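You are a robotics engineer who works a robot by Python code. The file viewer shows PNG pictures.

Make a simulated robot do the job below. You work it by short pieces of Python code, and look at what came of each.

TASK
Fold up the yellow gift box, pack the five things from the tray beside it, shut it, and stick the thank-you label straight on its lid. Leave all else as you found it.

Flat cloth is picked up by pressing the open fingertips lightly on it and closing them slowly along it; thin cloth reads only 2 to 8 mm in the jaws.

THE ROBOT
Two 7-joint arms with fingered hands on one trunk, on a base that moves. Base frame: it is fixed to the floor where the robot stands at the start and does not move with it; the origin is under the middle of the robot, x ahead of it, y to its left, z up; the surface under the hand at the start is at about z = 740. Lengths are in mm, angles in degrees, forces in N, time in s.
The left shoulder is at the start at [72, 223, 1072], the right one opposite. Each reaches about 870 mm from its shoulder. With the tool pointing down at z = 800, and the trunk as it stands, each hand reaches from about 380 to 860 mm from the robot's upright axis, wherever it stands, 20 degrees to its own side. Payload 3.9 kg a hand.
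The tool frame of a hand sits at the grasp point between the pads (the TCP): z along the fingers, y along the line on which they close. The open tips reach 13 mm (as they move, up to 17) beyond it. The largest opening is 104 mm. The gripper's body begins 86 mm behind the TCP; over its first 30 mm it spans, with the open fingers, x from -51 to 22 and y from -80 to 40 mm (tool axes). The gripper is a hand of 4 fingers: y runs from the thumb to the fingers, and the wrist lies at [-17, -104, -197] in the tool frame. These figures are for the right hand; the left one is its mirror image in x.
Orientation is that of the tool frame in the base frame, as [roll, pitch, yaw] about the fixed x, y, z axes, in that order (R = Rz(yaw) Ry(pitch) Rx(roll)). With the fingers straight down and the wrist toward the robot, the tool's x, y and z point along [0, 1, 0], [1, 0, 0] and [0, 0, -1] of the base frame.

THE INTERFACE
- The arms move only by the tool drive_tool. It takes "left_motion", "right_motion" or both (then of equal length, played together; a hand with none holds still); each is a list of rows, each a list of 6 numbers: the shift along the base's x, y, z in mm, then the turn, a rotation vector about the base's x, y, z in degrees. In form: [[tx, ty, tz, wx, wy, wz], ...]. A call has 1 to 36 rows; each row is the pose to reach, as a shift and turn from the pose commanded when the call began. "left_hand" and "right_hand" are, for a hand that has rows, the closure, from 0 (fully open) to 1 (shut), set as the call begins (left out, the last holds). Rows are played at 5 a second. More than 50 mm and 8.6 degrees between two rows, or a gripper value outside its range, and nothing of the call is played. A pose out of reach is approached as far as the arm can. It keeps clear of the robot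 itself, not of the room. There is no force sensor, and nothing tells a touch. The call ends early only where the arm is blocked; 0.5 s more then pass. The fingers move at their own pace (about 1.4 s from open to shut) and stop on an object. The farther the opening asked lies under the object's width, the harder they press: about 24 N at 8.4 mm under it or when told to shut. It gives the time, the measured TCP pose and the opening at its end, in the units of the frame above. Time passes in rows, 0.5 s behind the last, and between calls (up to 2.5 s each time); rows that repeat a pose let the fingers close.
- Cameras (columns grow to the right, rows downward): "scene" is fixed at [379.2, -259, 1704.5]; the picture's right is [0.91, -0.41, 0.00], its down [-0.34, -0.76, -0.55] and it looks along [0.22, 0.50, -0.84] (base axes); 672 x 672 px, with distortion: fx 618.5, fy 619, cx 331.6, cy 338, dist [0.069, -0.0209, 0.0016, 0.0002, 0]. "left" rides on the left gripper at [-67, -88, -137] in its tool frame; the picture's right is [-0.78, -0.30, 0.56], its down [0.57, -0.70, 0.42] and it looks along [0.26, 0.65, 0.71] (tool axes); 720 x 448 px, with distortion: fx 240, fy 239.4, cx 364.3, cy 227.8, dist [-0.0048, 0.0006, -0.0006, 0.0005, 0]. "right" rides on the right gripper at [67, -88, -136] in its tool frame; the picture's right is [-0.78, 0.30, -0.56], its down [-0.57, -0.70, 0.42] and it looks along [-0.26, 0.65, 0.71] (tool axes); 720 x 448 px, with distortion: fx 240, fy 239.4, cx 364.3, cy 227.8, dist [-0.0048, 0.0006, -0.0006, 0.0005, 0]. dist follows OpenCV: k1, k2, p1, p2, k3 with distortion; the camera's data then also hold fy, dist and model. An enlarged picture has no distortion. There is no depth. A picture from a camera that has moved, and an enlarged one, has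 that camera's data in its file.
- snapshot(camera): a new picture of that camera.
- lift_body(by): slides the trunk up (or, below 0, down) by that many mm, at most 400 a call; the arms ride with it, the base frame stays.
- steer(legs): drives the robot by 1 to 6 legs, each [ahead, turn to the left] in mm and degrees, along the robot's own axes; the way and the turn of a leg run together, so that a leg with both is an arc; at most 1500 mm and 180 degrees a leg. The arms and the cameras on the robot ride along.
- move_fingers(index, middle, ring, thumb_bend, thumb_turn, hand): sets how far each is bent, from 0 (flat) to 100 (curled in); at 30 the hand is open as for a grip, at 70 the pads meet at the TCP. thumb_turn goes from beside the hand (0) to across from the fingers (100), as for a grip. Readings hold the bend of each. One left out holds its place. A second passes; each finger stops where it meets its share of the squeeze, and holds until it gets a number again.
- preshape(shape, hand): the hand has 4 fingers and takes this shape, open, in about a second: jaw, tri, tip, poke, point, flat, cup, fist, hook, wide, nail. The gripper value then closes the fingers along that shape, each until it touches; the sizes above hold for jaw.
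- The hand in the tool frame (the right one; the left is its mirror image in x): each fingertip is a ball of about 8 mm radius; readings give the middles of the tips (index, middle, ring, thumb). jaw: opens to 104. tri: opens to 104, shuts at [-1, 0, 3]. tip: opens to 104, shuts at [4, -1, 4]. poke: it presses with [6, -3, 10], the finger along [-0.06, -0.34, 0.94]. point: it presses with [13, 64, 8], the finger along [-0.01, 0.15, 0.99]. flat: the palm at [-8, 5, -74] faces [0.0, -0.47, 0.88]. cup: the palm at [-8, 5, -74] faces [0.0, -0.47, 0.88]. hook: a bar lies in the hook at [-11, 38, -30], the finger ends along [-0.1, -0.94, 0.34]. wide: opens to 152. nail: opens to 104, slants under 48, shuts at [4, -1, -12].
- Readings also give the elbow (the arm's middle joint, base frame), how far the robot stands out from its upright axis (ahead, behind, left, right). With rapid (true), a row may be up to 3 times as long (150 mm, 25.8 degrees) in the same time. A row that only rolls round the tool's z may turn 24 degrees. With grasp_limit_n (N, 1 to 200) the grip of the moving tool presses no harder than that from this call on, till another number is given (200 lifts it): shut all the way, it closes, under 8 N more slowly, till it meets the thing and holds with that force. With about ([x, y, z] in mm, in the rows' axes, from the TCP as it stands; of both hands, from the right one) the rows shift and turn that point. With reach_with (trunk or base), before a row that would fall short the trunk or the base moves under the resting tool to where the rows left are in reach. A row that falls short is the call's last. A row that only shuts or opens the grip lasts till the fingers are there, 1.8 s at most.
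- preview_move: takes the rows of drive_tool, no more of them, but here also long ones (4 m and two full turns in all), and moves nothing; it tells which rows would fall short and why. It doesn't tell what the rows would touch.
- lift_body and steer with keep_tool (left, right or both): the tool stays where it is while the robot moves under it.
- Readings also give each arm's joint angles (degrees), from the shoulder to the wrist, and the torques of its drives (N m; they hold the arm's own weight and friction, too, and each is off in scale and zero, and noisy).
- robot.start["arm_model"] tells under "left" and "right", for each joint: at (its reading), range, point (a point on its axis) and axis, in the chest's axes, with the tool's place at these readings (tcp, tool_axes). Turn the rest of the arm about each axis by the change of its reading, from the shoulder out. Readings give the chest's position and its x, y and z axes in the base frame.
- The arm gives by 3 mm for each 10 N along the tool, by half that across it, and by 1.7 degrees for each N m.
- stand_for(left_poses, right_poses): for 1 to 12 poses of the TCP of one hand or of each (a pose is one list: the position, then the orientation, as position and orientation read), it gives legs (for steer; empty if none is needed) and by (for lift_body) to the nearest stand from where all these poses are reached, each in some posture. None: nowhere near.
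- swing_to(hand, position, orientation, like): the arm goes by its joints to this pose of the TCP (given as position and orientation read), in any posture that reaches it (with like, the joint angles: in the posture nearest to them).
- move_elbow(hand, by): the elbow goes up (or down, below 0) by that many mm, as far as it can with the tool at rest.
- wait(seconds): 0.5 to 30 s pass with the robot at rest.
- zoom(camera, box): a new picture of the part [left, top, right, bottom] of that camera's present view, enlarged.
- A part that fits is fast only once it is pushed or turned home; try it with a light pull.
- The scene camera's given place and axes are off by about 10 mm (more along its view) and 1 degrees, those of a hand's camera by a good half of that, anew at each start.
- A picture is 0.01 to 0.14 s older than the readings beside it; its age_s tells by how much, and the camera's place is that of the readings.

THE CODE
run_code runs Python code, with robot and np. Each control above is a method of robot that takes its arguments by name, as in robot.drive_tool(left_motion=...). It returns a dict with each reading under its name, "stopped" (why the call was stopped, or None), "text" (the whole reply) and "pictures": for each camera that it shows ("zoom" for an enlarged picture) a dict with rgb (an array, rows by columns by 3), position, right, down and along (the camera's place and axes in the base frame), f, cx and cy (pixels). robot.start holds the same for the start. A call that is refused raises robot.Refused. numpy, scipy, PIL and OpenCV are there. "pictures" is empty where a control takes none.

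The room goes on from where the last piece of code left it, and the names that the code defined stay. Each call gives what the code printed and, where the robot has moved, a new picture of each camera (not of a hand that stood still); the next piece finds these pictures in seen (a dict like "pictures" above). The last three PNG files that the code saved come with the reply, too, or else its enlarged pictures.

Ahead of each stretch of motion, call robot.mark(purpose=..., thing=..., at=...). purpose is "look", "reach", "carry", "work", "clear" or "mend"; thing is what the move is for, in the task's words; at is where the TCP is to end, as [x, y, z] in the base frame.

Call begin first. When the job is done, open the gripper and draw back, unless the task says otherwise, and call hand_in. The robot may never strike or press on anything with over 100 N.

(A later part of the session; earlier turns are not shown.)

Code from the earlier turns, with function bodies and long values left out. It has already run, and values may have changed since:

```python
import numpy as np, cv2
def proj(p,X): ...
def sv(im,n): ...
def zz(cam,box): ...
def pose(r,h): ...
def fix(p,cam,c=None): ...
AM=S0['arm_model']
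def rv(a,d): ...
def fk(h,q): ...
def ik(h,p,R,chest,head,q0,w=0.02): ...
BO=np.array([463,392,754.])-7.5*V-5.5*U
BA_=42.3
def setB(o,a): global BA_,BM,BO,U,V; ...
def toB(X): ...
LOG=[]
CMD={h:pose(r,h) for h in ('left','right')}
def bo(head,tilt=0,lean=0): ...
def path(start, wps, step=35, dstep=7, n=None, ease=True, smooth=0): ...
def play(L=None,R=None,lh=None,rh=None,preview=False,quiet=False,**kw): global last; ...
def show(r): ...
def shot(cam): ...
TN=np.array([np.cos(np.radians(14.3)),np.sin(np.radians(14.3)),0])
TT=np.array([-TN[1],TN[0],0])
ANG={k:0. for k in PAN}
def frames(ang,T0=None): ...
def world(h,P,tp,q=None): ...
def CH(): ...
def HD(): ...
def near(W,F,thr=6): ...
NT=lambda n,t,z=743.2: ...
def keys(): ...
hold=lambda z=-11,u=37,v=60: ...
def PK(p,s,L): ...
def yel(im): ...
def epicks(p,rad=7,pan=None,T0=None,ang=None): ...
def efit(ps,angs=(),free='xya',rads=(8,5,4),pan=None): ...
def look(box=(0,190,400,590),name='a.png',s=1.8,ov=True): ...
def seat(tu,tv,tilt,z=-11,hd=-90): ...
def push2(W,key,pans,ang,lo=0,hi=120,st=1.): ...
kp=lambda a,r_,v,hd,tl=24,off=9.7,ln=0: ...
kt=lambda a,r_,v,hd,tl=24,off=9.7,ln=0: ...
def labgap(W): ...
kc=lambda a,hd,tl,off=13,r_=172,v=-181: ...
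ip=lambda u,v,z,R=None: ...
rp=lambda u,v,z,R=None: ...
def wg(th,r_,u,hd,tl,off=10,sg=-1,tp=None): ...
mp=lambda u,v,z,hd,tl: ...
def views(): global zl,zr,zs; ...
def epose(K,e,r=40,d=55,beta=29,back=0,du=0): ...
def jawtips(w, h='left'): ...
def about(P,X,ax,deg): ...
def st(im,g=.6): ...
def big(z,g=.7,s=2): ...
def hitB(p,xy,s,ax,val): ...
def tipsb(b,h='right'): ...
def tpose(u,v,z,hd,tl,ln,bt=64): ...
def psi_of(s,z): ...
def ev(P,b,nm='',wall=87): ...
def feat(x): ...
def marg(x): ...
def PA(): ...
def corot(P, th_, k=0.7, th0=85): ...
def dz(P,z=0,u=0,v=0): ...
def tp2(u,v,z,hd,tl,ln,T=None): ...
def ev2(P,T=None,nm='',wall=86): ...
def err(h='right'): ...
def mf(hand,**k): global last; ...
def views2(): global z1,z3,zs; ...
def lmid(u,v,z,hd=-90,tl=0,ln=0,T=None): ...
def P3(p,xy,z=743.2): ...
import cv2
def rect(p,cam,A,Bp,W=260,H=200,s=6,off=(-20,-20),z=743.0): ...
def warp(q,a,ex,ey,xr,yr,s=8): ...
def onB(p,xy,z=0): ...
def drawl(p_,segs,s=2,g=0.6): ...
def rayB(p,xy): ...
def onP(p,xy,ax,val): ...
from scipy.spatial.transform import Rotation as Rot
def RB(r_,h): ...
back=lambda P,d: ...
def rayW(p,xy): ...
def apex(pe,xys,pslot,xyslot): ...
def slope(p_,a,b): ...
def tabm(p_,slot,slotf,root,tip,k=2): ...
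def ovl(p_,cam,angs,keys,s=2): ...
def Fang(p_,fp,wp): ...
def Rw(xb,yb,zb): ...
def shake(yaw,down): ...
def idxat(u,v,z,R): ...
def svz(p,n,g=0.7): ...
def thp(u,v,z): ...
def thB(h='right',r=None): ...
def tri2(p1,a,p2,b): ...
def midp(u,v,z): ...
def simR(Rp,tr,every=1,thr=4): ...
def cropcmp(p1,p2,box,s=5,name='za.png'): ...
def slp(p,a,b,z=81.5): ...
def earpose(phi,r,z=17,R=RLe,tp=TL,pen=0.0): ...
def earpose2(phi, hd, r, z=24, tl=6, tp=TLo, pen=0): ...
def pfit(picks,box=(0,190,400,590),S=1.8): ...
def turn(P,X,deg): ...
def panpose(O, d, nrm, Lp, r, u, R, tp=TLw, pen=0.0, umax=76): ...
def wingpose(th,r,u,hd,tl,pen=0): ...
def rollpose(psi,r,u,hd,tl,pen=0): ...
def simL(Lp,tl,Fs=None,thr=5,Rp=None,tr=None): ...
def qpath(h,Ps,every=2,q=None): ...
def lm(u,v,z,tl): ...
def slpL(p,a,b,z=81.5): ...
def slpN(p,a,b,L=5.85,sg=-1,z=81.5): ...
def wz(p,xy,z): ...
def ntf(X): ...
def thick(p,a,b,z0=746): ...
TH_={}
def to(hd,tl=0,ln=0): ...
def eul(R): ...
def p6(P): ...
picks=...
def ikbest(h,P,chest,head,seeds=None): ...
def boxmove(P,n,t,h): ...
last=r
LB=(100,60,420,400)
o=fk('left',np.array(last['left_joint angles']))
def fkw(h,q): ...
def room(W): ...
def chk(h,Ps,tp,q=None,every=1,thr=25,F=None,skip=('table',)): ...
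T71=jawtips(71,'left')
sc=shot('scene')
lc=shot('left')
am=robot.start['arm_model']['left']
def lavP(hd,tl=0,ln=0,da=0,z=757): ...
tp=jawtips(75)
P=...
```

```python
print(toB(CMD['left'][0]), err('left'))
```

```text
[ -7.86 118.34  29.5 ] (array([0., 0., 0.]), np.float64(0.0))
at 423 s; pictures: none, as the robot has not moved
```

```python
def widetips(w,h='left'):
    if w<=104: return jawtips(w,h)
    s=(w-104)/48.
    T=jawtips(104,h).copy(); T[:3,1]+=24*s; T[3,1]-=24*s; T[:,2]-=17*s**1.5
    return T
P0=CMD['left']
P1=dz(P0,75); P2=(NT(585,470,865),to(-85))
Ps=path(P0,[P1,P2],step=40,smooth=0.8)
qa=chk('left',Ps,jawtips(38),every=1,thr=20)
an=np.radians(12.1); na=np.array([np.cos(an),np.sin(an)]); nb=np.array([-np.sin(an),np.cos(an)])
cn=TH_['nap']['c']+16*nb
Pn=(NT(cn[0]-25,cn[1],850),to(12.1))
qb=np.array([-8,35,18,98,29,-64,12.])
for _ in range(3): qb,e=ik('left',Pn[0],Pn[1],CH(),HD(),qb)
print(qb,e)
F=frames(ANG)
for s in np.linspace(0,1,11):
    q=qa+(qb-qa)*s; P=fkw('left',q); W=world('left',P,jawtips(38),q); nr=near(W,F,40)
    print(round(s,1),np.round(ntf(P[0])),round(P[0][2]),room(W),sorted(nr.items(),key=lambda x:x[1])[:3])
```

```text
0 [30, 99, -69, 112, -48, 41, 87] e0 wallL 186(elbow) wallB 272(wrist) low 31(midT) [('iL/idxT', 10.1), ('iL/midT', 11.9), ('iL/ringT', 13.7), ('iL/idxM', 14.2)]
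1 [31, 104, -67, 115, -46, 43, 88] e0 wallL 186(elbow) wallB 272(fore) low 63(midT) [('iL/idxT', 10.5), ('iL/midT', 12.2), ('eLF/idxT', 13.8), ('iL/ringT', 14.1)]
2 [32, 111, -67, 119, -39, 44, 84] e0 wallL 189(elbow) wallB 282(wrist) low 91(midT) [('pL/idxT', 5.7), ('pL/midT', 5.9), ('iL/idxT', 6.3), ('iL/midT', 6.3)]
3 [32, 119, -73, 122, -28, 42, 75] e0 wallL 195(elbow) wallB 298(palm) low 103(midT) [('pL/midT', 19.3), ('pL/idxT', 19.4), ('sL/midT', 19.8), ('sL/idxT', 19.9)]
4 [33, 122, -76, 123, -23, 41, 70] e0 wallL 196(elbow) wallB 303(palm) low 108(midT) []
[-10.7   39.69  27.34 109.78  36.14 -76.18  12.23] 3.3549970435148794e-12
0.0 [585. 470.] 865 wallL 196(elbow) wallB 303(palm) low 108(midT) [('pL/idxT', 31.5), ('sL/idxT', 31.6), ('pL/midT', 32.1)]
0.1 [659. 418.] 876 wallL 191(elbow) wallB 239(ringT) low 118(thT) [('lid/ringT', 1.7), ('lid/ringM', 3.6), ('dL/ringT', 4.4)]
0.2 [726. 373.] 902 wallL 186(elbow) wallB 173(ringT) low 142(thT) [('tuck/palm', -16.2), ('dL/thM', -12.0), ('lid/midP', -9.3)]
0.3 [784. 349.] 939 wallL 185(elbow) wallB 115(ringT) low 176(thT) [('tuck/palm', -17.9), ('tuck/thB', -1.9), ('tuck/wrist', -1.2)]
0.4 [833. 351.] 976 wallL 186(elbow) wallB 67(ringT) low 211(thT) [('tuck/wrist', 0.4), ('tuck/palm', 1.9), ('tuck/cam', 21.1)]
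0.5 [870. 383.] 1004 wallL 190(elbow) wallB 31(ringT) low 236(thT) [('tuck/cam', 9.4), ('tuck/wrist', 26.5), ('lid/cam', 30.9)]
0.6 [890. 439.] 1012 wallL 198(elbow) wallB 11(ringT) low 244(thT) [('tuck/cam', 0.0), ('lid/cam', 39.3)]
0.7 [889. 509.] 997 wallL 208(elbow) wallB 14(ringT) low 229(elbow) [('tuck/cam', 31.5)]
0.8 [862. 582.] 960 wallL 222(elbow) wallB 37(midM) low 194(thT) []
0.9 [810. 645.] 908 wallL 227(ringM) wallB 86(midP) low 146(thT) []
1.0 [733. 691.] 850 wallL 171(palm) wallB 157(midP) low 93(midT) []
at 423 s; pictures: none, as the robot has not moved
```

```python
def swingchk(h,qa,qb,tp,verbose=False,F=None):
    F=F or frames(ANG); m=99; wb=999; wl=999; lo=999; dev=0; A=fkw(h,qa)[0]; Bp=fkw(h,qb)[0]
    for s in np.linspace(0,1,13):
        q=qa+(qb-qa)*s; P=fkw(h,q); W=world(h,P,tp,q); nr=near(W,F,99); nr={k:v for k,v in nr.items() if not k.startswith('table')}
        X,r_,N=W; m=min([m]+list(nr.values())); wb=min(wb,(940-X@TN-r_).min()); wl=min(wl,(915-X@TT-r_).min()); lo=min(lo,(X[:,2]-r_).min())
        d=Bp-A; u=np.clip((P[0]-A)@d/(d@d),0,1); dev=max(dev,np.linalg.norm(P[0]-A-u*d))
        if verbose: print(round(s,2),np.round(ntf(P[0])),round(P[0][2]),room(W),sorted(nr.items(),key=lambda x:x[1])[:2])
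    return round(m),round(wb),round(wl),round(lo),round(dev)
def ikq(h,P,q):
    q=np.array(q,float)
    for _ in range(3): q,e=ik(h,P[0],P[1],CH(),HD(),q)
    return q,e
for (n_,t_,z_,hd,tl,ln) in [(540,560,865,-85,0,0),(520,620,865,-85,0,0),(560,650,865,-70,0,0),(480,560,865,-85,0,0),(560,600,865,-70,0,20),(600,620,865,-60,0,20),(560,600,865,-70,-20,20),(600,640,865,-50,-20,20),(600,640,865,-50,-20,-10)]:
    P2=(NT(n_,t_,z_),to(hd,tl,ln)); qs=np.array(last['left_joint angles'])
    for P in path(P0,[P1,P2],step=60,dstep=15,ease=False): qs,e=ik('left',P[0],P[1],CH(),HD(),qs)
    print((n_,t_,z_,hd,tl,ln),np.round(qs).astype(int).tolist(),round(e,1),swingchk('left',qs,qb,jawtips(38)))
```

```text
(540, 560, 865, -85, 0, 0) [35, 132, -90, 120, -15, 50, 50] 0.0 (-14, 10, 171, 834, 326)
(520, 620, 865, -85, 0, 0) [34, 133, -95, 113, -12, 57, 41] 0.0 (-13, 7, 120, 826, 301)
(560, 650, 865, -70, 0, 0) [34, 130, -95, 107, -4, 53, 48] 0.0 (-4, 6, 101, 827, 283)
(480, 560, 865, -85, 0, 0) [37, 141, -100, 128, -16, 49, 43] 0.0 (-16, 21, 171, 827, 321)
(560, 600, 865, -70, 0, 20) [56, 143, -117, 128, -4, 31, 30] 0.0 (-9, 18, 171, 834, 319)
(600, 620, 865, -60, 0, 20) [58, 139, -115, 125, 0, 24, 37] 0.0 (-3, 15, 171, 834, 318)
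(560, 600, 865, -70, -20, 20) [40, 143, -95, 133, -37, 15, 73] 0.0 (-10, 24, 171, 834, 323)
(600, 640, 865, -50, -20, 20) [23, 138, -77, 124, -39, 11, 101] 0.0 (-5, 25, 171, 834, 291)
(600, 640, 865, -50, -20, -10) [26, 122, -73, 99, -32, 52, 102] 0.0 (21, -10, 122, 834, 308)
at 423 s; pictures: none, as the robot has not moved
```

```python
from scipy.optimize import least_squares
qs0=np.array(last['left_joint angles'])
def rowsq(wps,q=None,P=None,step=50,dstep=10):
    q=np.array(qs0 if q is None else q,float); em=0
    for P_ in path(P or P0,wps,step=step,dstep=dstep,ease=False):
        q,e=ik('left',P_[0],P_[1],CH(),HD(),q); em=max(em,e)
    return q,em
res=[]
for (n_,t_,z_) in [(600,600,870),(650,640,870)]:
  for hd in (-50,-30,-15):
    for tl in (0,12,25):
      for ln in (0,15):
        P2=(NT(n_,t_,z_),to(hd,tl,ln)); q,e=rowsq([P1,P2])
        print((n_,t_,z_,hd,tl,ln),np.round(q).astype(int).tolist(),round(e,1),swingchk('left',q,qb,jawtips(38)))
```

```text
(600, 600, 870, -50, 0, 0) [39, 133, -95, 119, -1, 33, 66] 0.0 (4, 14, 167, 834, 300)
(600, 600, 870, -50, 0, 15) [55, 139, -111, 129, -3, 17, 52] 0.0 (-6, 20, 171, 834, 315)
(600, 600, 870, -50, 12, 0) [43, 132, -104, 119, 18, 40, 45] 0.0 (-7, 19, 135, 829, 300)
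(600, 600, 870, -50, 12, 15) [61, 139, -121, 128, 18, 27, 28] 0.0 (-10, 23, 168, 834, 315)
(600, 600, 870, -50, 25, 0) [41, 128, -109, 116, 33, 52, 29] 0.0 (-16, 25, 104, 801, 302)
(600, 600, 870, -50, 25, 15) [55, 134, -122, 123, 35, 44, 10] 0.0 (-18, 26, 130, 814, 315)
(600, 600, 870, -30, 0, 0) [45, 137, -102, 128, 4, 17, 75] 0.0 (-3, 25, 171, 834, 299)
(600, 600, 870, -30, 0, 15) [58, 142, -114, 135, -11, 1, 74] 0.0 (-7, 28, 171, 834, 310)
(600, 600, 870, -30, 12, 0) [60, 140, -119, 131, 26, 20, 45] 0.0 (-4, 30, 171, 834, 308)
(600, 600, 870, -30, 12, 15) [65, 145, -119, 142, 72, 6, -11] 9.3 (-15, 48, 171, 834, 300)
(600, 600, 870, -30, 25, 0) [61, 139, -127, 130, 47, 33, 21] 0.0 (-17, 33, 157, 818, 313)
(600, 600, 870, -30, 25, 15) [69, 145, -132, 138, 59, 24, -8] 0.0 (-19, 40, 171, 826, 311)
(600, 600, 870, -15, 0, 0) [50, 140, -107, 133, 4, 5, 84] 0.0 (-7, 33, 171, 834, 297)
(600, 600, 870, -15, 0, 15) [46, 141, -104, 139, -14, -12, 94] 0.0 (-4, 41, 171, 834, 288)
(600, 600, 870, -15, 12, 0) [57, 144, -102, 142, 125, 3, -32] 0.2 (-17, 66, 171, 832, 291)
(600, 600, 870, -15, 12, 15) [61, 143, -112, 130, -91, -6, 167] 9.2 (-11, 14, 171, 834, 380)
(600, 600, 870, -15, 25, 0) [66, 145, -126, 142, 84, 21, -8] 0.0 (-18, 51, 171, 821, 310)
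(600, 600, 870, -15, 25, 15) [74, 145, -128, 142, 111, 18, -47] 22.0 (-22, 54, 171, 829, 323)
(650, 640, 870, -50, 0, 0) [33, 124, -86, 104, 0, 40, 70] 0.0 (3, 0, 123, 834, 284)
(650, 640, 870, -50, 0, 15) [48, 131, -101, 117, 4, 22, 52] 0.0 (0, 10, 167, 834, 299)
(650, 640, 870, -50, 12, 0) [36, 123, -95, 104, 19, 46, 50] 0.0 (-12, 8, 95, 826, 281)
(650, 640, 870, -50, 12, 15) [52, 130, -109, 116, 25, 32, 29] 0.0 (-4, 14, 128, 834, 304)
(650, 640, 870, -50, 25, 0) [35, 120, -99, 102, 34, 57, 35] 0.0 (-17, 14, 64, 800, 284)
(650, 640, 870, -50, 25, 15) [46, 125, -110, 111, 40, 49, 15] 0.0 (-8, 18, 90, 807, 304)
(650, 640, 870, -30, 0, 0) [38, 129, -92, 114, 6, 23, 78] 0.0 (7, 13, 156, 834, 283)
(650, 640, 870, -30, 0, 15) [54, 133, -106, 124, -2, 5, 72] 0.0 (-13, 17, 171, 834, 302)
(650, 640, 870, -30, 12, 0) [50, 131, -108, 118, 32, 26, 48] 0.0 (-4, 21, 137, 833, 299)
(650, 640, 870, -30, 12, 15) [80, 140, -132, 126, 22, 8, 36] 0.0 (-15, 15, 171, 834, 325)
(650, 640, 870, -30, 25, 0) [52, 129, -114, 119, 52, 38, 25] 0.0 (-6, 30, 117, 808, 311)
(650, 640, 870, -30, 25, 15) [78, 138, -134, 125, 51, 24, 5] 0.0 (-5, 24, 152, 834, 327)
(650, 640, 870, -15, 0, 0) [42, 132, -96, 121, 7, 10, 87] 0.0 (-9, 23, 171, 834, 282)
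(650, 640, 870, -15, 0, 15) [41, 133, -95, 127, -8, -7, 94] 0.0 (-11, 31, 171, 834, 277)
(650, 640, 870, -15, 12, 0) [76, 138, -127, 126, 33, 6, 48] 0.0 (-13, 22, 171, 834, 319)
(650, 640, 870, -15, 12, 15) [92, 145, -141, 128, 1, -7, 60] 0.0 (-20, 11, 171, 834, 331)
(650, 640, 870, -15, 25, 0) [85, 142, -137, 129, 64, 14, 11] 0.0 (-7, 28, 166, 834, 326)
(650, 640, 870, -15, 25, 15) [69, 139, -117, 136, 117, 19, -44] 0.1 (-17, 52, 171, 834, 328)
at 423 s; pictures: none, as the robot has not moved
```

```python
def ikfix(h,P,q,j,val):
    q=np.array(q,float); C=rv([0,0,1],HD()); pc=C.T@(P[0]-CH()); Rc=C.T@P[1]
    def f(x):
        a,b,_,_=fk(h,x); return np.r_[a-pc,300*Rot.from_matrix(b@Rc.T).as_rotvec(),5*(x[j]-val)]
    rg=np.array(AM[h]['range']); s=least_squares(f,np.clip(q,rg[:,0]+3,rg[:,1]-3),bounds=(rg[:,0]+2,rg[:,1]-2)); return s.x,np.linalg.norm(s.fun)
q=qb.copy()
for v in (20,0,-20,-40,-55,-70,-85):
    q,e=ikfix('left',Pn,q,2,v); W=world('left',Pn,jawtips(38),q)
    print(v,np.round(q).astype(int).tolist(),round(e,1),room(W),swingchk('left',qa,q,jawtips(38)))
```

```text
20 [-27, 64, 20, 111, 49, -58, 30] 0.0 wallL 171(palm) wallB 157(midP) low 93(midT) (-15, 49, 171, 834, 234)
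0 [-37, 104, 1, 104, 58, -26, 60] 32.8 wallL 171(palm) wallB 157(midP) low 93(midT) (-10, 99, 172, 815, 113)
-20 [-31, 122, -21, 91, -38, 8, 170] 18.9 wallL 131(j6) wallB 157(midP) low 93(midT) (32, 142, 131, 811, 24)
-40 [-14, 123, -40, 99, -22, 3, 153] 1.1 wallL 138(j6) wallB 157(midP) low 93(midT) (32, 156, 138, 818, 18)
-55 [5, 121, -55, 111, 35, -10, 91] 0.0 wallL 171(palm) wallB 157(midP) low 93(midT) (-1, 153, 171, 834, 51)
-70 [23, 119, -70, 112, 42, -13, 81] 0.0 wallL 171(palm) wallB 157(midP) low 93(midT) (-7, 147, 171, 834, 65)
-85 [40, 118, -85, 113, 45, -16, 75] 0.0 wallL 171(palm) wallB 157(midP) low 93(midT) (-9, 144, 171, 834, 73)
at 423 s; pictures: none, as the robot has not moved
```

```python
P2=(NT(565,540,868),to(-78))
robot.mark(purpose='clear',thing='left wall of the gift box',at=[round(float(x),1) for x in P2[0]])
r=play(L=[P0],lh=0.75,quiet=True); print(r['left_width'],np.round(thB('left'),1))
Ps=path(P0,[dz(P0,80),P2],step=40,smooth=0.6)
chk('left',Ps,jawtips(38),every=1,thr=12)
if r['left_width']>30:
    r=play(L=Ps)
    print(r['left_joint angles'],r['left_elbow'])
z=look(box=LB)
```

```text
36.2 [[-18.8  92.4  23.6]
 [  0.9  89.9  23.9]
 [ 22.6  89.2  28.5]
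 [ -5.4 146.1  28.1]]
0 [30, 99, -69, 112, -48, 41, 87] e0 wallL 186(elbow) wallB 272(wrist) low 30(midT) [('iL/idxT', 10.1), ('iL/midT', 11.9)]
1 [31, 104, -67, 115, -46, 43, 88] e0 wallL 187(elbow) wallB 271(fore) low 62(midT) [('iL/idxT', 11.0)]
2 [32, 110, -66, 118, -41, 45, 86] e0 wallL 188(elbow) wallB 277(wrist) low 92(midT) [('pL/idxT', 9.3), ('iL/idxT', 9.5), ('pL/midT', 9.9), ('iL/midT', 10.0)]
3 [32, 118, -72, 121, -31, 42, 76] e0 wallL 194(elbow) wallB 296(wrist) low 100(midT) []
4 [33, 125, -79, 122, -22, 42, 67] e0 wallL 192(elbow) wallB 308(palm) low 105(midT) []
5 [35, 129, -85, 122, -16, 43, 61] e0 wallL 187(elbow) wallB 317(palm) low 109(midT) []
6 [35, 131, -88, 121, -14, 44, 58] e0 wallL 184(elbow) wallB 322(palm) low 111(midT) []
t=427.1 stopped=None base=[129.0, 244.1, 3.2] chest=[127.1, 244.6, 1142.5]
 left B[-46.47 243.76 125.1 ] w=36.0 bend=[55.0, 55.0, 55.0, 57.0, 100.0] q=[30, 132, -84, 122, -10, 43, 56] elbow=[136.7, 708.2, 1306.0]
 right B[  -9.73 -425.86  170.3 ] w=0.0 bend=[71.0, 71.0, 71.0, 74.0, 100.0] q=[-17, 67, 6, 140, 63, -47, 6] elbow=[194.6, -243.4, 1033.2]
   left err [ 1.53 -1.24  0.3 ] [ 0.04 -0.2   0.  ] tips [[-49.8, 215.9, 120.3], [-30.3, 219.0, 120.7], [-9.3, 224.6, 125.5], [-52.0, 271.3, 122.1]]
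   right err [-0.02 -0.1  -0.1 ] [0. 0. 0.] tips [[-8.2, -418.5, 166.4], [-1.8, -433.5, 167.8], [5.5, -452.0, 171.4], [-10.2, -428.2, 169.4]]
[30.1, 131.7, -83.7, 122.4, -10.4, 43.3, 55.8] [136.7, 708.2, 1306.0]
at 427 s; pictures: scene, left, a.png
```

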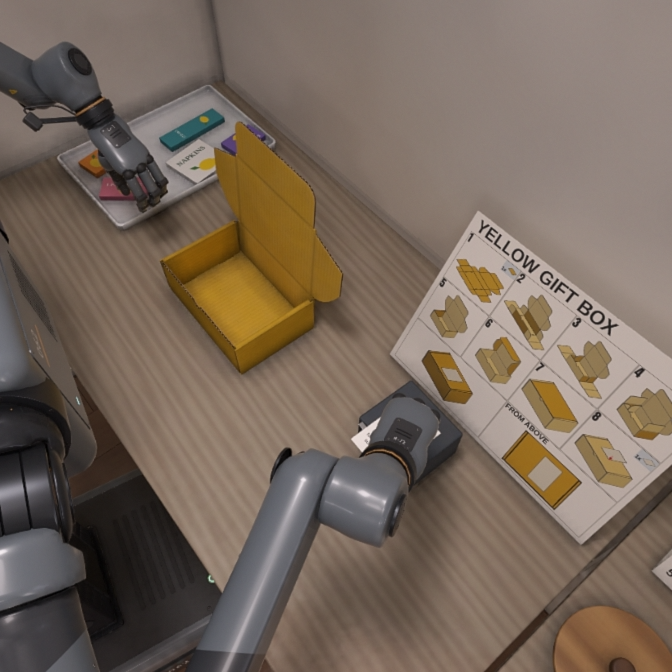

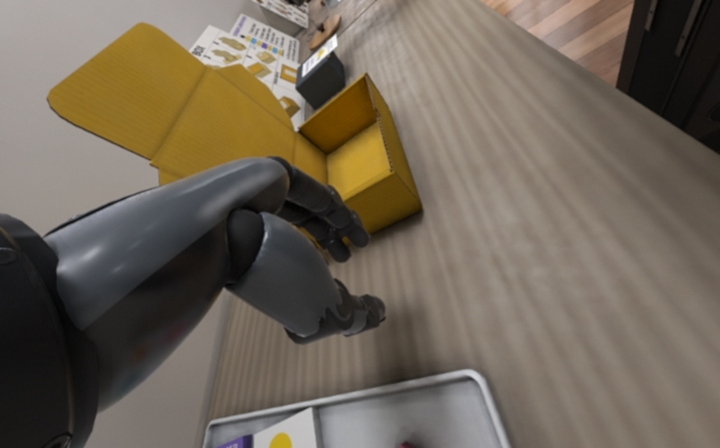

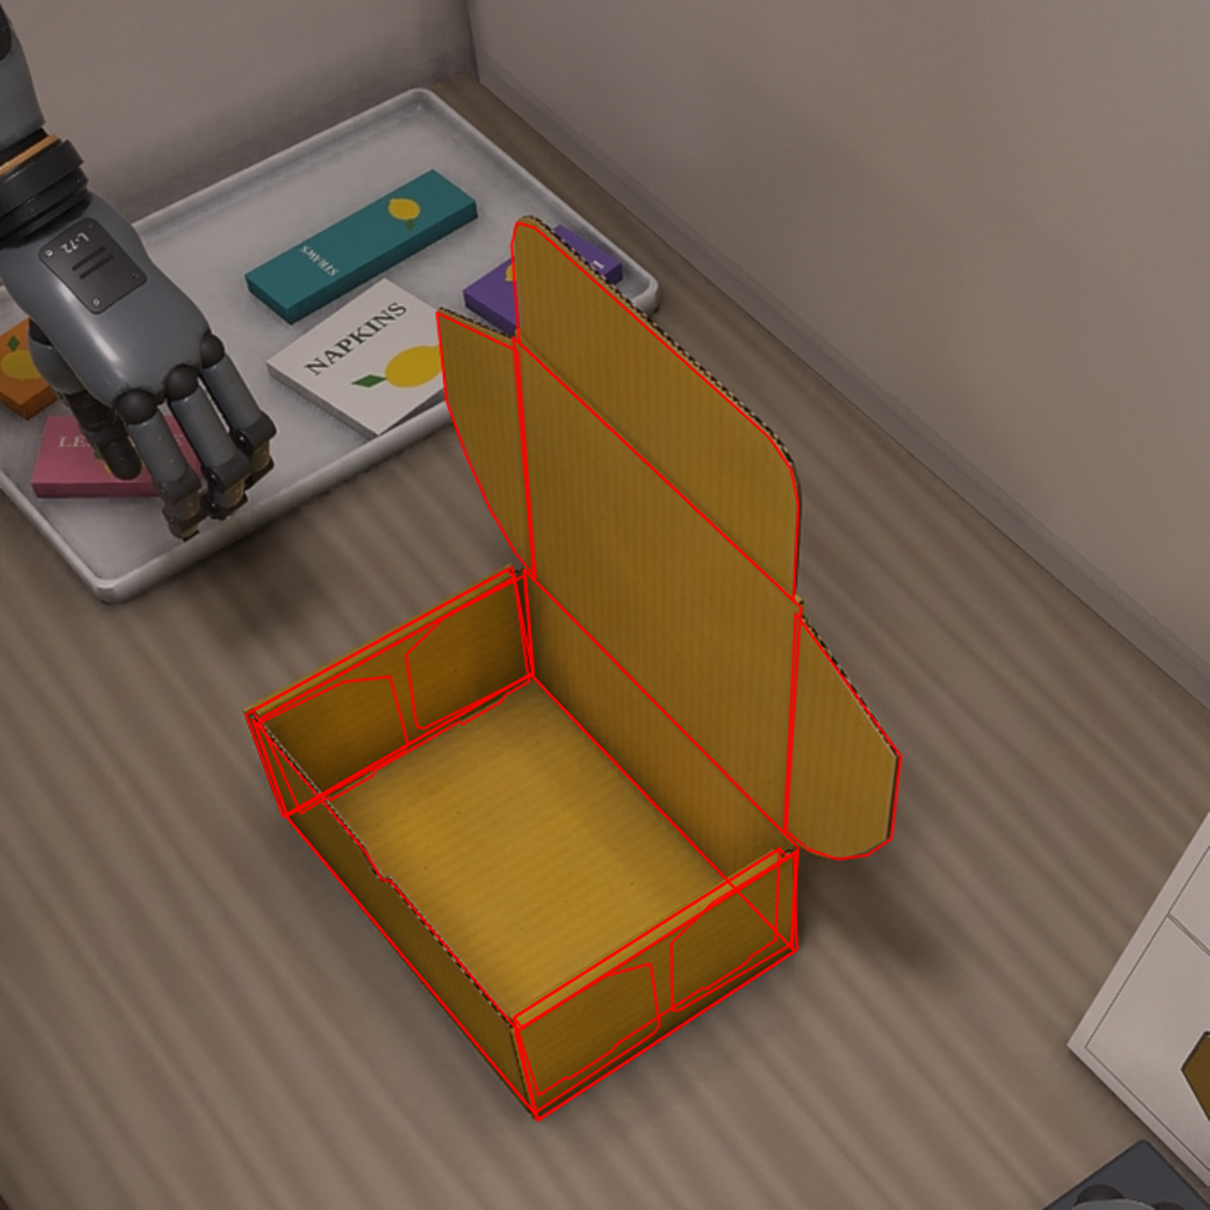

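```python
qa=np.array(last['left_joint angles'])
Pn=(NT(cn[0]-20,cn[1],845),to(12.1))
q=qb.copy(); cands=[]
for v in (40,55,70,85,100,110,116):
    q,e=ikfix('left',Pn,q,1,v); W=world('left',Pn,jawtips(38),q); cands.append(q)
    print(v,np.round(q).astype(int).tolist(),round(e,1),room(W),swingchk('left',qa,q,jawtips(38)))
q=np.array([23,119,-70,112,42,-13,81.])
for v in (-40,-55,-70):
    q,e=ikfix('left',Pn,q,2,v); cands.append(q)
    print(v,np.round(q).astype(int).tolist(),round(e,1),swingchk('left',qa,q,jawtips(38)))
```

```text
40 [-10, 40, 26, 108, 36, -75, 12] 0.0 wallL 171(palm) wallB 152(midP) low 88(midT) (-13, 13, 171, 829, 308)
55 [-20, 55, 21, 109, 45, -64, 24] 0.0 wallL 171(palm) wallB 152(midP) low 88(midT) (-13, 41, 171, 829, 251)
70 [-29, 70, 17, 109, 51, -53, 35] 0.0 wallL 171(palm) wallB 152(midP) low 88(midT) (-16, 69, 171, 829, 202)
85 [-40, 85, 17, 109, 55, -40, 46] 0.0 wallL 165(elbow) wallB 152(midP) low 88(midT) (-10, 98, 165, 829, 159)
100 [-64, 100, 28, 107, 55, -26, 60] 0.3 wallL 170(elbow) wallB 152(midP) low 88(midT) (1, 124, 170, 820, 122)
110 [-64, 108, 24, 103, 57, -21, 65] 22.5 wallL 171(palm) wallB 152(midP) low 88(midT) (26, 119, 171, 818, 92)
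116 [52, 116, -96, 112, 46, -17, 73] 2.8 wallL 171(palm) wallB 152(midP) low 88(midT) (55, 149, 171, 828, 44)
-40 [-14, 122, -40, 105, 19, -5, 111] 0.0 (74, 152, 171, 829, 15)
-55 [6, 119, -55, 110, 39, -11, 87] 0.0 (59, 152, 171, 829, 35)
-70 [23, 117, -70, 111, 43, -14, 80] 0.0 (56, 151, 171, 829, 41)
at 427 s; pictures: none, as the robot has not moved
```

```python
ql=cands[-2]
robot.mark(purpose='reach',thing='napkins in the tray',at=[round(float(x),1) for x in NT(cn[0],cn[1],757)])
r=robot.swing_to(hand='left',position=[float(x) for x in Pn[0]],orientation=[float(x) for x in Rot.from_matrix(Pn[1]).as_euler('xyz',degrees=True)],like=[float(x) for x in ql])
last=r; LOG.append(r); CMD['left']=Pn; show(r)
lc=shot('left'); sv(cv2.resize(lc['rgb'],None,fx=1.6,fy=1.6,interpolation=cv2.INTER_CUBIC),'b.png')
```

```text
t=428.8 stopped=None base=[129.0, 244.1, 3.2] chest=[127.8, 245.9, 1141.8]
 left B[124.27 396.21 101.8 ] w=36.0 bend=[55.0, 55.0, 55.0, 57.0, 100.0] q=[10, 119, -59, 110, 40, -12, 86] elbow=[182.2, 737.9, 1260.2]
 right B[  -9.66 -425.57  170.4 ] w=0.0 bend=[71.0, 71.0, 71.0, 74.0, 100.0] q=[-17, 67, 5, 140, 62, -47, 6] elbow=[194.6, -243.4, 1033.2]
   left err [-0.57  0.25  0.  ] [-0.43  0.11 -0.  ] tips [[152.2, 392.9, 97.0], [149.0, 412.4, 97.2], [143.4, 433.4, 101.8], [96.7, 390.6, 98.9]]
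   right err [0.05 0.19 0.  ] [0. 0. 0.] tips [[-8.1, -418.2, 166.5], [-1.7, -433.2, 167.9], [5.6, -451.7, 171.5], [-10.1, -427.9, 169.5]]
at 429 s; pictures: scene, left, b.png
```

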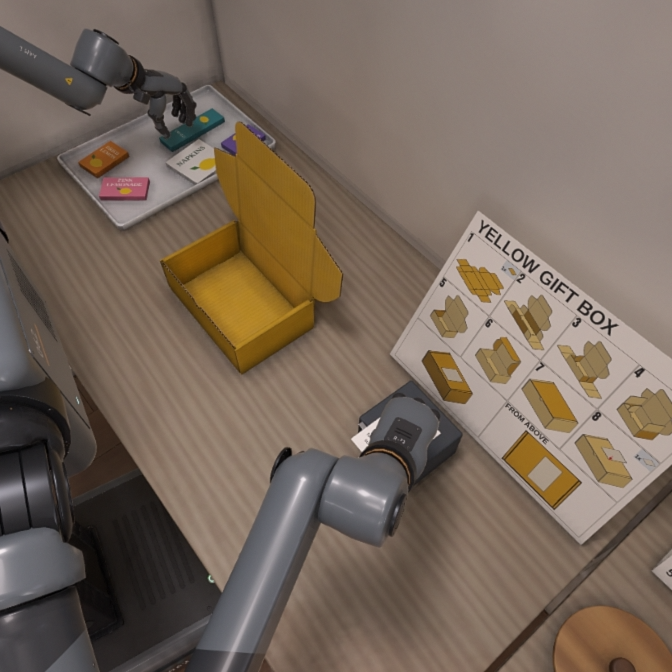

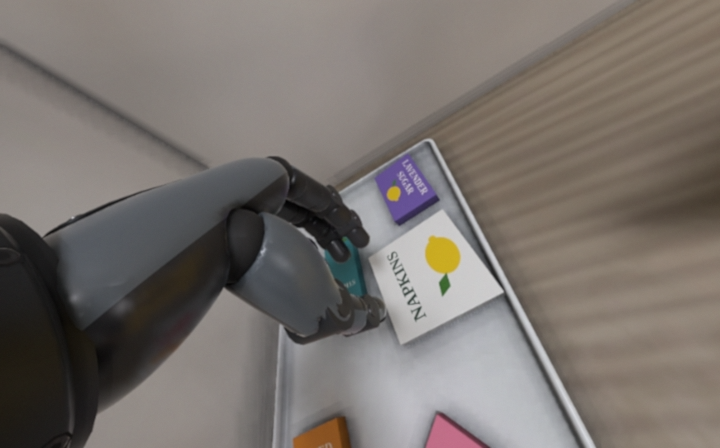

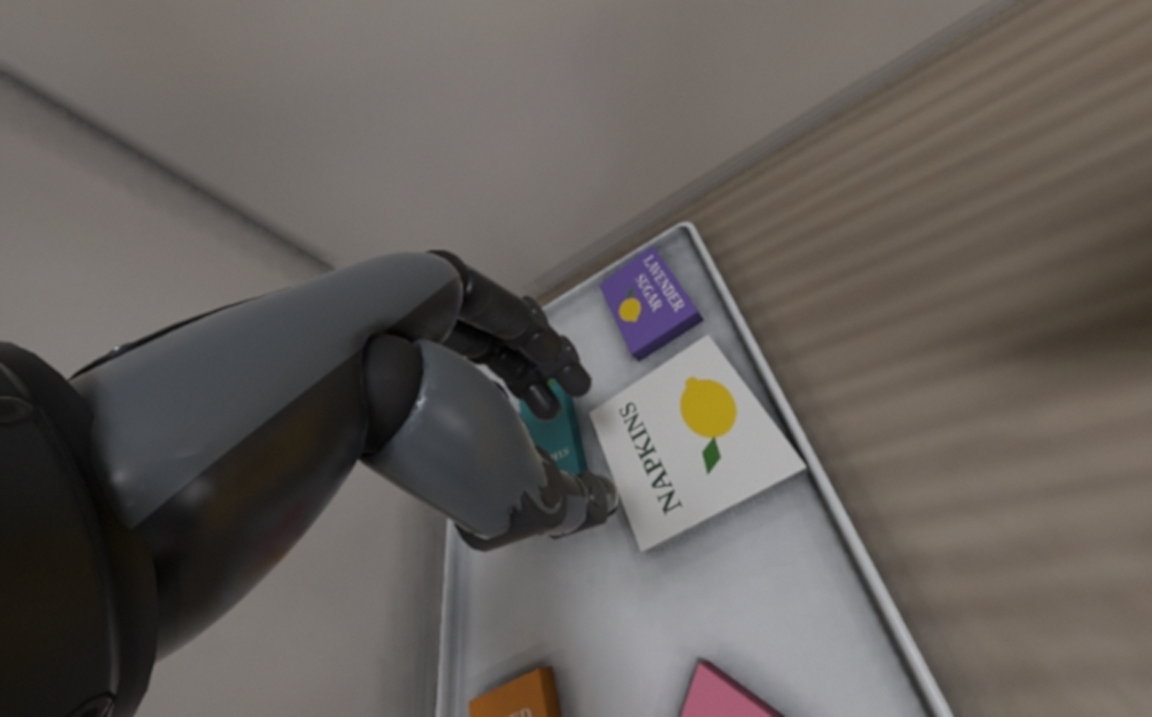

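```python
zl=fix(zz('left',(340,130,540,360)),'left'); svz(zl,'a.png',0) if False else sv(cv2.resize(zl['rgb'],None,fx=2.4,fy=2.4,interpolation=cv2.INTER_CUBIC),'a.png'); print(zl['rgb'].shape)
zs=fix(zz('scene',(140,85,290,200)),'scene'); sv(cv2.resize(zs['rgb'],None,fx=1.8,fy=1.8,interpolation=cv2.INTER_CUBIC),'b.png'); print(zs['rgb'].shape)
```

```text
(450, 720, 3)
(672, 672, 3)
at 429 s; pictures: a.png, b.png
```

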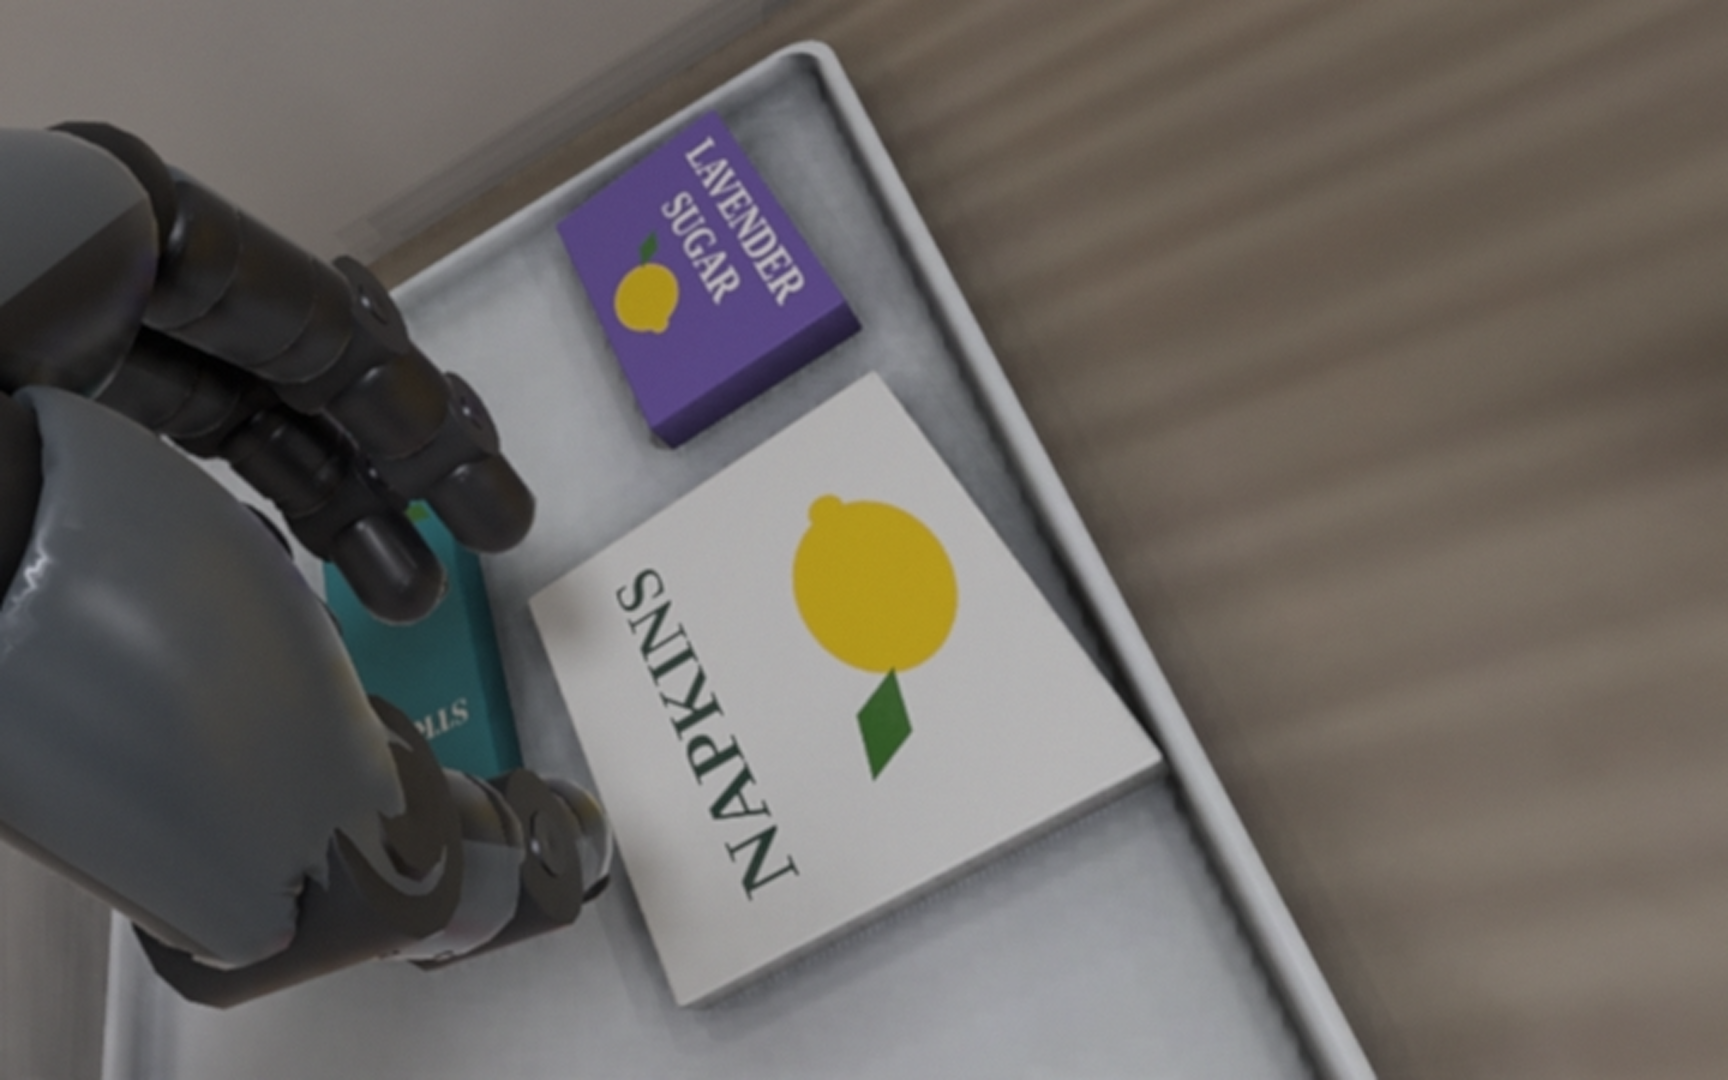

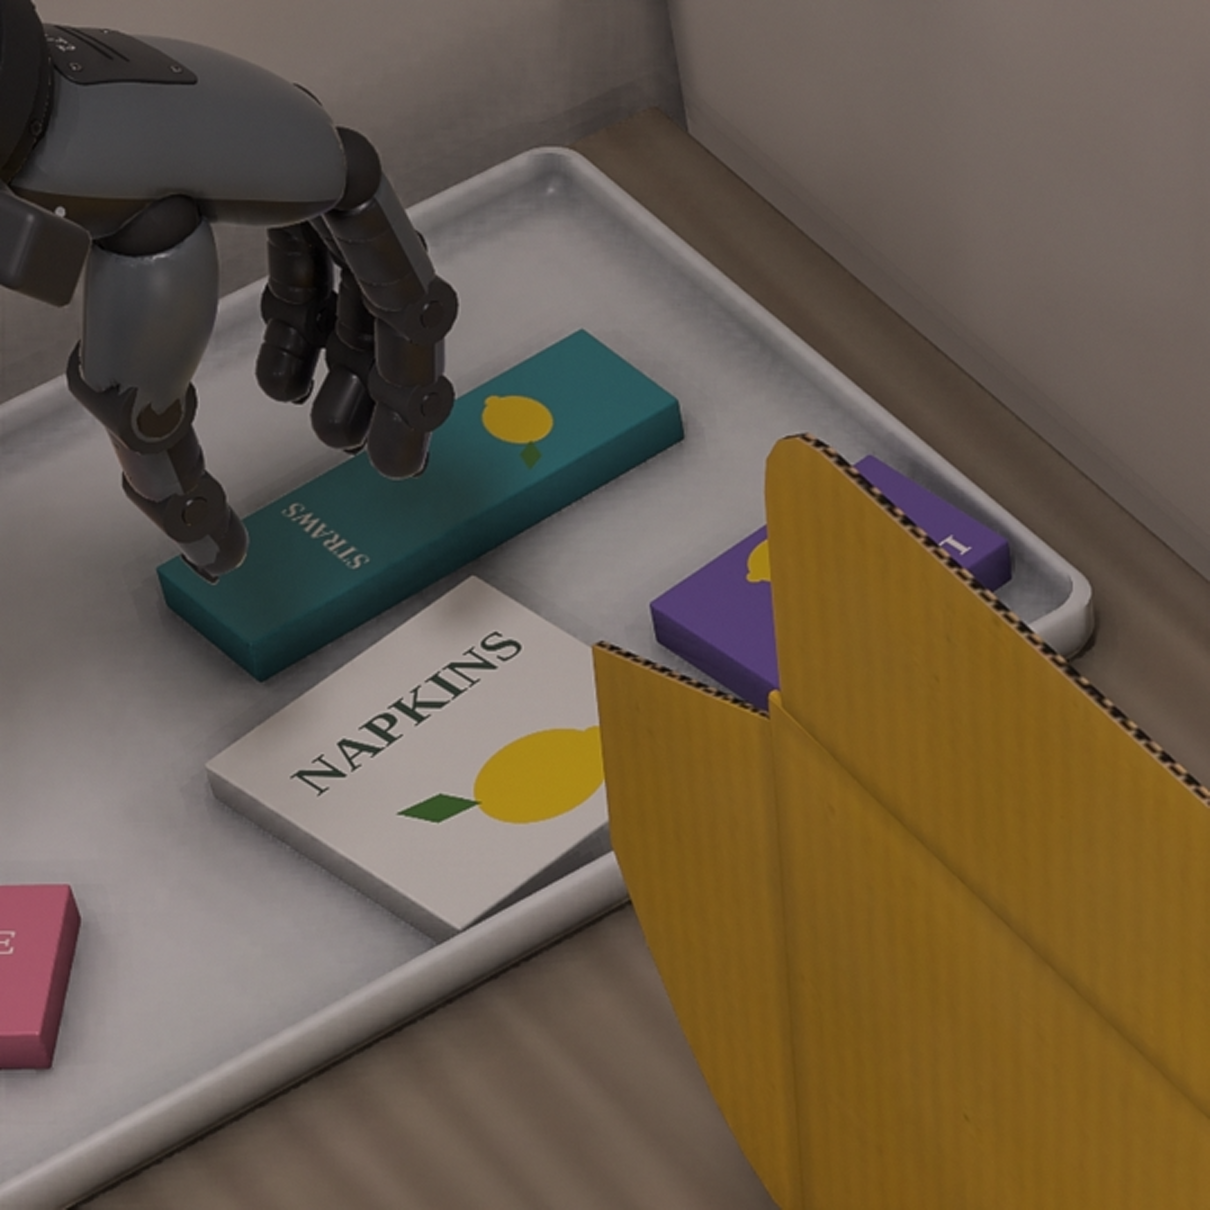

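```python
def triT(p1,a,s1,p2,b,s2):
    X,d,t=tri2(p1,(a[0]/s1,a[1]/s1),p2,(b[0]/s2,b[1]/s2)); W=BO+BM@X
    return np.round(np.r_[ntf(W),W[2]],1),round(d,1)
def onZ(p,a,s,z):
    xy=(a[0]/s,a[1]/s); d=np.array(p['along'])+np.array(p['right'])*(xy[0]-p['cx'])/p['f']+np.array(p['down'])*(xy[1]-p['cy'])/p['f']
    o=np.array(p['position'],float); return np.round(ntf(o+d*(z-o[2])/d[2]),1)
prs={'nap NL':((682,1005),(206,765)),'nap FL':((528,601),(472,574)),'nap NR':((1162,758),(459,931)),'lav NL':((652,429),(650,604)),'lav FL':((557,226),(868,455)),'lav FR':((716,110),(1008,541)),'lav NL bot':((673,448),(657,640)),'nap NL bot':((697,1010),(213,793))}
for k,(a,b) in prs.items(): print(k,triT(zl,a,2.4,zs,b,1.8),onZ(zl,a,2.4,757),onZ(zs,b,1.8,757))
print(onZ(zl,(875,372),2.4,757),onZ(zl,(846,301),2.4,760),onZ(zl,(861,327),2.4,747))
# fingertips check
for i,tp_ in enumerate(last['left_fingertips']):
    W=pose(last,'left')[0]+pose(last,'left')[1]@np.array(tp_); print(np.round(proj(zl,W)*2.4),np.round(proj(zs,W)*1.8))
```

```text
nap NL (array([698.7, 703.7, 765.7]), np.float64(0.7)) [699.8 707.9] [702.6 713.5]
nap FL (array([795.2, 725.8, 763.6]), np.float64(3.5)) [797.2 728.7] [800.6 734.8]
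nap NR (array([718.9, 610.8, 761.7]), np.float64(1.4)) [719.3 611.1] [721.7 615.7]
lav NL (array([826.9, 684.4, 763.1]), np.float64(3.8)) [829.2 685.8] [832.4 693. ]
lav FL (array([910.3, 698.9, 762.5]), np.float64(4.0)) [913.8 699.9] [915.9 707.6]
lav FR (array([919.7, 644.3, 762. ]), np.float64(4.5)) [922.3 644.2] [925.3 652.2]
lav NL bot (array([827.1, 684.3, 751.2]), np.float64(3.1)) [821.1 681.7] [825.6 679.2]
nap NL bot (array([699.2, 706.2, 754. ]), np.float64(0.9)) [698.4 705. ] [698.4 702.6]
[816.4 630.7] [836.2 630.4] [837.2 631. ]
[[484. 516.]] [[395. 463.]]
[[393. 575.]] [[345. 429.]]
[[284. 637.]] [[280. 382.]]
[[532. 843.]] [[212. 550.]]
at 429 s; pictures: none, as the robot has not moved
```

```python
def itemP(c,ang,a,b,z,hd=None,tl=0,ln=0):
    r_=np.radians(ang); p=np.array(c)+a*np.array([np.cos(r_),np.sin(r_)])+b*np.array([-np.sin(r_),np.cos(r_)])
    return (NT(p[0],p[1],z),to(ang if hd is None else hd,tl,ln))
cN=(757.5,669.4); aN=11.7
Pg=itemP(cN,aN,-1,13,760.5); Pa=itemP(cN,aN,-1,13,790)
Ps=path(CMD['left'],[Pa,Pg],step=22,smooth=0.5)
q=chk('left',Ps,widetips(112),every=2)
play(L=Ps,preview=True)
def BP(u,v,z,hd=0,tl=0,ln=0): return (BO+BM@np.array([u,v,z],float),bo(hd,tl,ln))
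Ps2=path(Pg,[dz(Pg,40),(NT(640,560,870),to(4)),BP(-2,61,125),BP(-2,61,16)],step=40,smooth=0.8)
q=chk('left',Ps2,widetips(100),q=q,every=2)
```

```text
0 [11, 117, -59, 110, 38, -13, 86] e0 wallL 169(ringM) wallB 128(idxT) low 86(midT) []
2 [11, 110, -59, 106, 34, -15, 86] e0 wallL 171(elbow) wallB 118(idxT) low 52(midT) []
4 [10, 103, -58, 101, 29, -16, 88] e0 wallL 167(elbow) wallB 114(idxT) low 17(midT) []
5 [9, 102, -58, 100, 28, -16, 89] e0 wallL 166(elbow) wallB 114(idxT) low 9(midT) []
every row is in reach
left fingertips at the last pose, as now bent (base frame): [[590.0, 851.0, 757.0], [582.0, 869.0, 757.0], [572.0, 888.0, 761.0], [537.0, 835.0, 758.0]]
0 [10, 104, -58, 102, 30, -16, 87] e0 wallL 168(elbow) wallB 119(midM) low 23(midT) []
2 [12, 116, -63, 114, 20, -14, 102] e0 wallL 181(elbow) wallB 148(midM) low 66(midT) []
4 [21, 128, -73, 129, 5, -15, 115] e0 wallL 204(elbow) wallB 197(midM) low 96(midT) []
6 [22, 134, -73, 142, 2, -20, 117] e0 wallL 227(elbow) wallB 233(midM) low 116(midT) []
8 [-14, 145, -34, 142, -13, -23, 153] e14 wallL 287(elbow) wallB 244(midM) low 116(midT) [('dL/midM', 7.4), ('dL/midT', 7.4), ('dL/idxT', 11.5), ('dL/midP', 13.1)]
10 [-35, 145, -7, 142, 4, -32, 145] e39 wallL 298(elbow) wallB 255(midM) low 113(midT) [('lid/midM', 17.7), ('lid/midT', 17.7), ('dL/midM', 21.0), ('dL/midT', 21.0)]
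12 [-64, 139, 19, 142, 8, -51, 135] e4 wallL 272(elbow) wallB 258(midM) low 54(midT) [('iL/ringM', 6.9), ('iL/ringT', 6.9), ('pL/ringM', 8.0), ('pL/ringT', 8.4)]
14 [-64, 145, 13, 138, 0, -47, 146] e24 wallL 294(elbow) wallB 258(midM) low 6(midT) [('base/midT', 3.6), ('base/idxT', 4.6), ('iL/ringM', 5.5), ('iL/ringT', 5.5)]
at 429 s; pictures: scene
```

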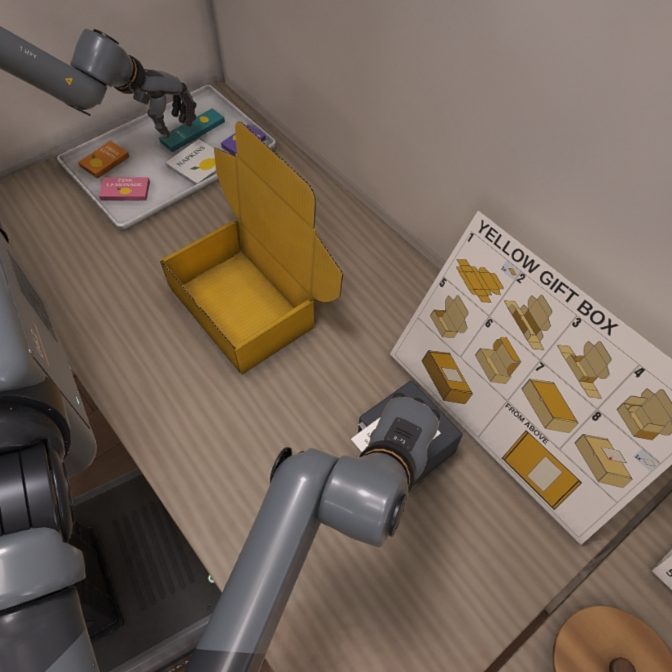

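```python
def swivel(h,P,q,sgn,n=40,st=6,chest=None):
    C=rv([0,0,1],HD()); ch=CH() if chest is None else chest; pc=C.T@(P[0]-ch); Rc=C.T@P[1]; q=np.array(q,float); out=[]; dprev=None
    def f(x):
        a,b,_,_=fk(h,x); return np.r_[a-pc,300*Rot.from_matrix(b@Rc.T).as_rotvec()]
    for i in range(n):
        J=np.array([(f(q+1e-3*e)-f(q))/1e-3 for e in np.eye(7)]).T; d=np.linalg.svd(J)[2][-1]
        if dprev is None: d=d*np.sign(d[1])*sgn
        elif d@dprev<0: d=-d
        dprev=d; q=q+st*d
        for _ in range(3):
            J=np.array([(f(q+1e-3*e)-f(q))/1e-3 for e in np.eye(7)]).T; q=q-np.linalg.pinv(J)@f(q)
        out.append((q.copy(),(ch+C@fk(h,q)[2][3])))
    return out
o=fk('left',qa); print([np.shape(x) for x in o])
qn=np.array(last['left_joint angles'])
for P,q_ in ((CMD['left'],qn),(Pg,np.array([9,102,-58,100,28,-16,89.]))):
  for sg in (-1,1):
    print('sg',sg)
    for q,e in swivel('left',P,q_,sg,n=36,st=8)[::3]: print(np.round(q).astype(int).tolist(),np.round(ntf(e)),round(e[2]))
```

```text
[(3,), (3, 3), (7, 3), (7, 3)]
sg -1
[16, 118, -63, 111, 41, -13, 83] [356. 672.] 1258
[33, 117, -79, 112, 44, -15, 78] [351. 676.] 1251
[50, 117, -95, 112, 45, -17, 74] [346. 679.] 1245
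[68, 117, -111, 112, 47, -19, 70] [341. 682.] 1239
[85, 118, -127, 112, 48, -21, 66] [336. 684.] 1231
[103, 120, -142, 111, 49, -24, 62] [329. 687.] 1219
[120, 124, -155, 111, 51, -28, 55] [316. 690.] 1196
[135, 134, -163, 110, 52, -37, 45] [298. 689.] 1152
[147, 147, -163, 109, 49, -48, 34] [284. 675.] 1088
[157, 161, -160, 107, 44, -59, 23] [284. 643.] 1022
[166, 174, -155, 105, 37, -69, 11] [301. 598.] 968
[177, 187, -148, 103, 28, -76, 0] [331. 544.] 931
sg 1
[5, 119, -54, 110, 38, -11, 89] [361. 668.] 1264
[-8, 121, -44, 108, 28, -7, 101] [370. 661.] 1272
[-15, 123, -40, 105, 13, -4, 118] [376. 657.] 1276
[-18, 123, -37, 101, -3, -1, 134] [379. 655.] 1277
[-18, 123, -36, 98, -20, 2, 151] [379. 656.] 1275
[-15, 121, -37, 95, -37, 6, 167] [376. 660.] 1270
[-6, 119, -42, 94, -52, 10, 179] [369. 667.] 1261
[10, 117, -55, 93, -62, 13, 186] [363. 673.] 1253
[28, 116, -70, 94, -68, 15, 189] [358. 676.] 1247
[45, 115, -86, 94, -72, 16, 190] [355. 679.] 1243
[62, 115, -102, 94, -75, 18, 191] [352. 681.] 1238
[80, 116, -118, 93, -78, 19, 192] [349. 682.] 1233
sg -1
[5, 101, -52, 100, 30, -17, 86] [374. 690.] 1175
[-8, 97, -36, 100, 36, -20, 76] [362. 695.] 1159
[-17, 91, -21, 100, 41, -26, 64] [344. 698.] 1131
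[-21, 79, -9, 100, 44, -35, 51] [321. 696.] 1085
[-20, 66, 1, 100, 42, -45, 37] [304. 678.] 1025
[-16, 51, 10, 100, 38, -55, 25] [299. 643.] 966
[-10, 37, 18, 99, 31, -63, 12] [310. 594.] 916
[-2, 24, 28, 98, 23, -70, 0] [336. 538.] 883
[7, 13, 38, 97, 14, -75, -12] [373. 481.] 870
[18, 5, 50, 96, 5, -78, -24] [415. 432.] 876
[30, 0, 64, 95, -4, -78, -36] [459. 392.] 898
[43, -2, 78, 93, -13, -77, -47] [500. 365.] 933
sg 1
[14, 102, -64, 100, 26, -15, 91] [380. 688.] 1181
[28, 103, -80, 99, 20, -13, 98] [387. 685.] 1189
[43, 103, -96, 98, 13, -11, 106] [393. 682.] 1195
[57, 103, -112, 97, 6, -10, 114] [400. 679.] 1201
[69, 102, -126, 94, -4, -8, 125] [407. 675.] 1206
[78, 101, -136, 91, -17, -5, 140] [413. 672.] 1211
[83, 100, -141, 88, -33, -3, 156] [419. 669.] 1214
[83, 99, -140, 86, -49, 0, 173] [422. 668.] 1215
[79, 100, -133, 84, -65, 3, 188] [420. 669.] 1212
[67, 101, -117, 84, -75, 6, 196] [413. 673.] 1206
[53, 102, -100, 84, -80, 9, 199] [405. 678.] 1198
[37, 102, -82, 84, -83, 11, 201] [398. 681.] 1190
at 429 s; pictures: none, as the robot has not moved
```

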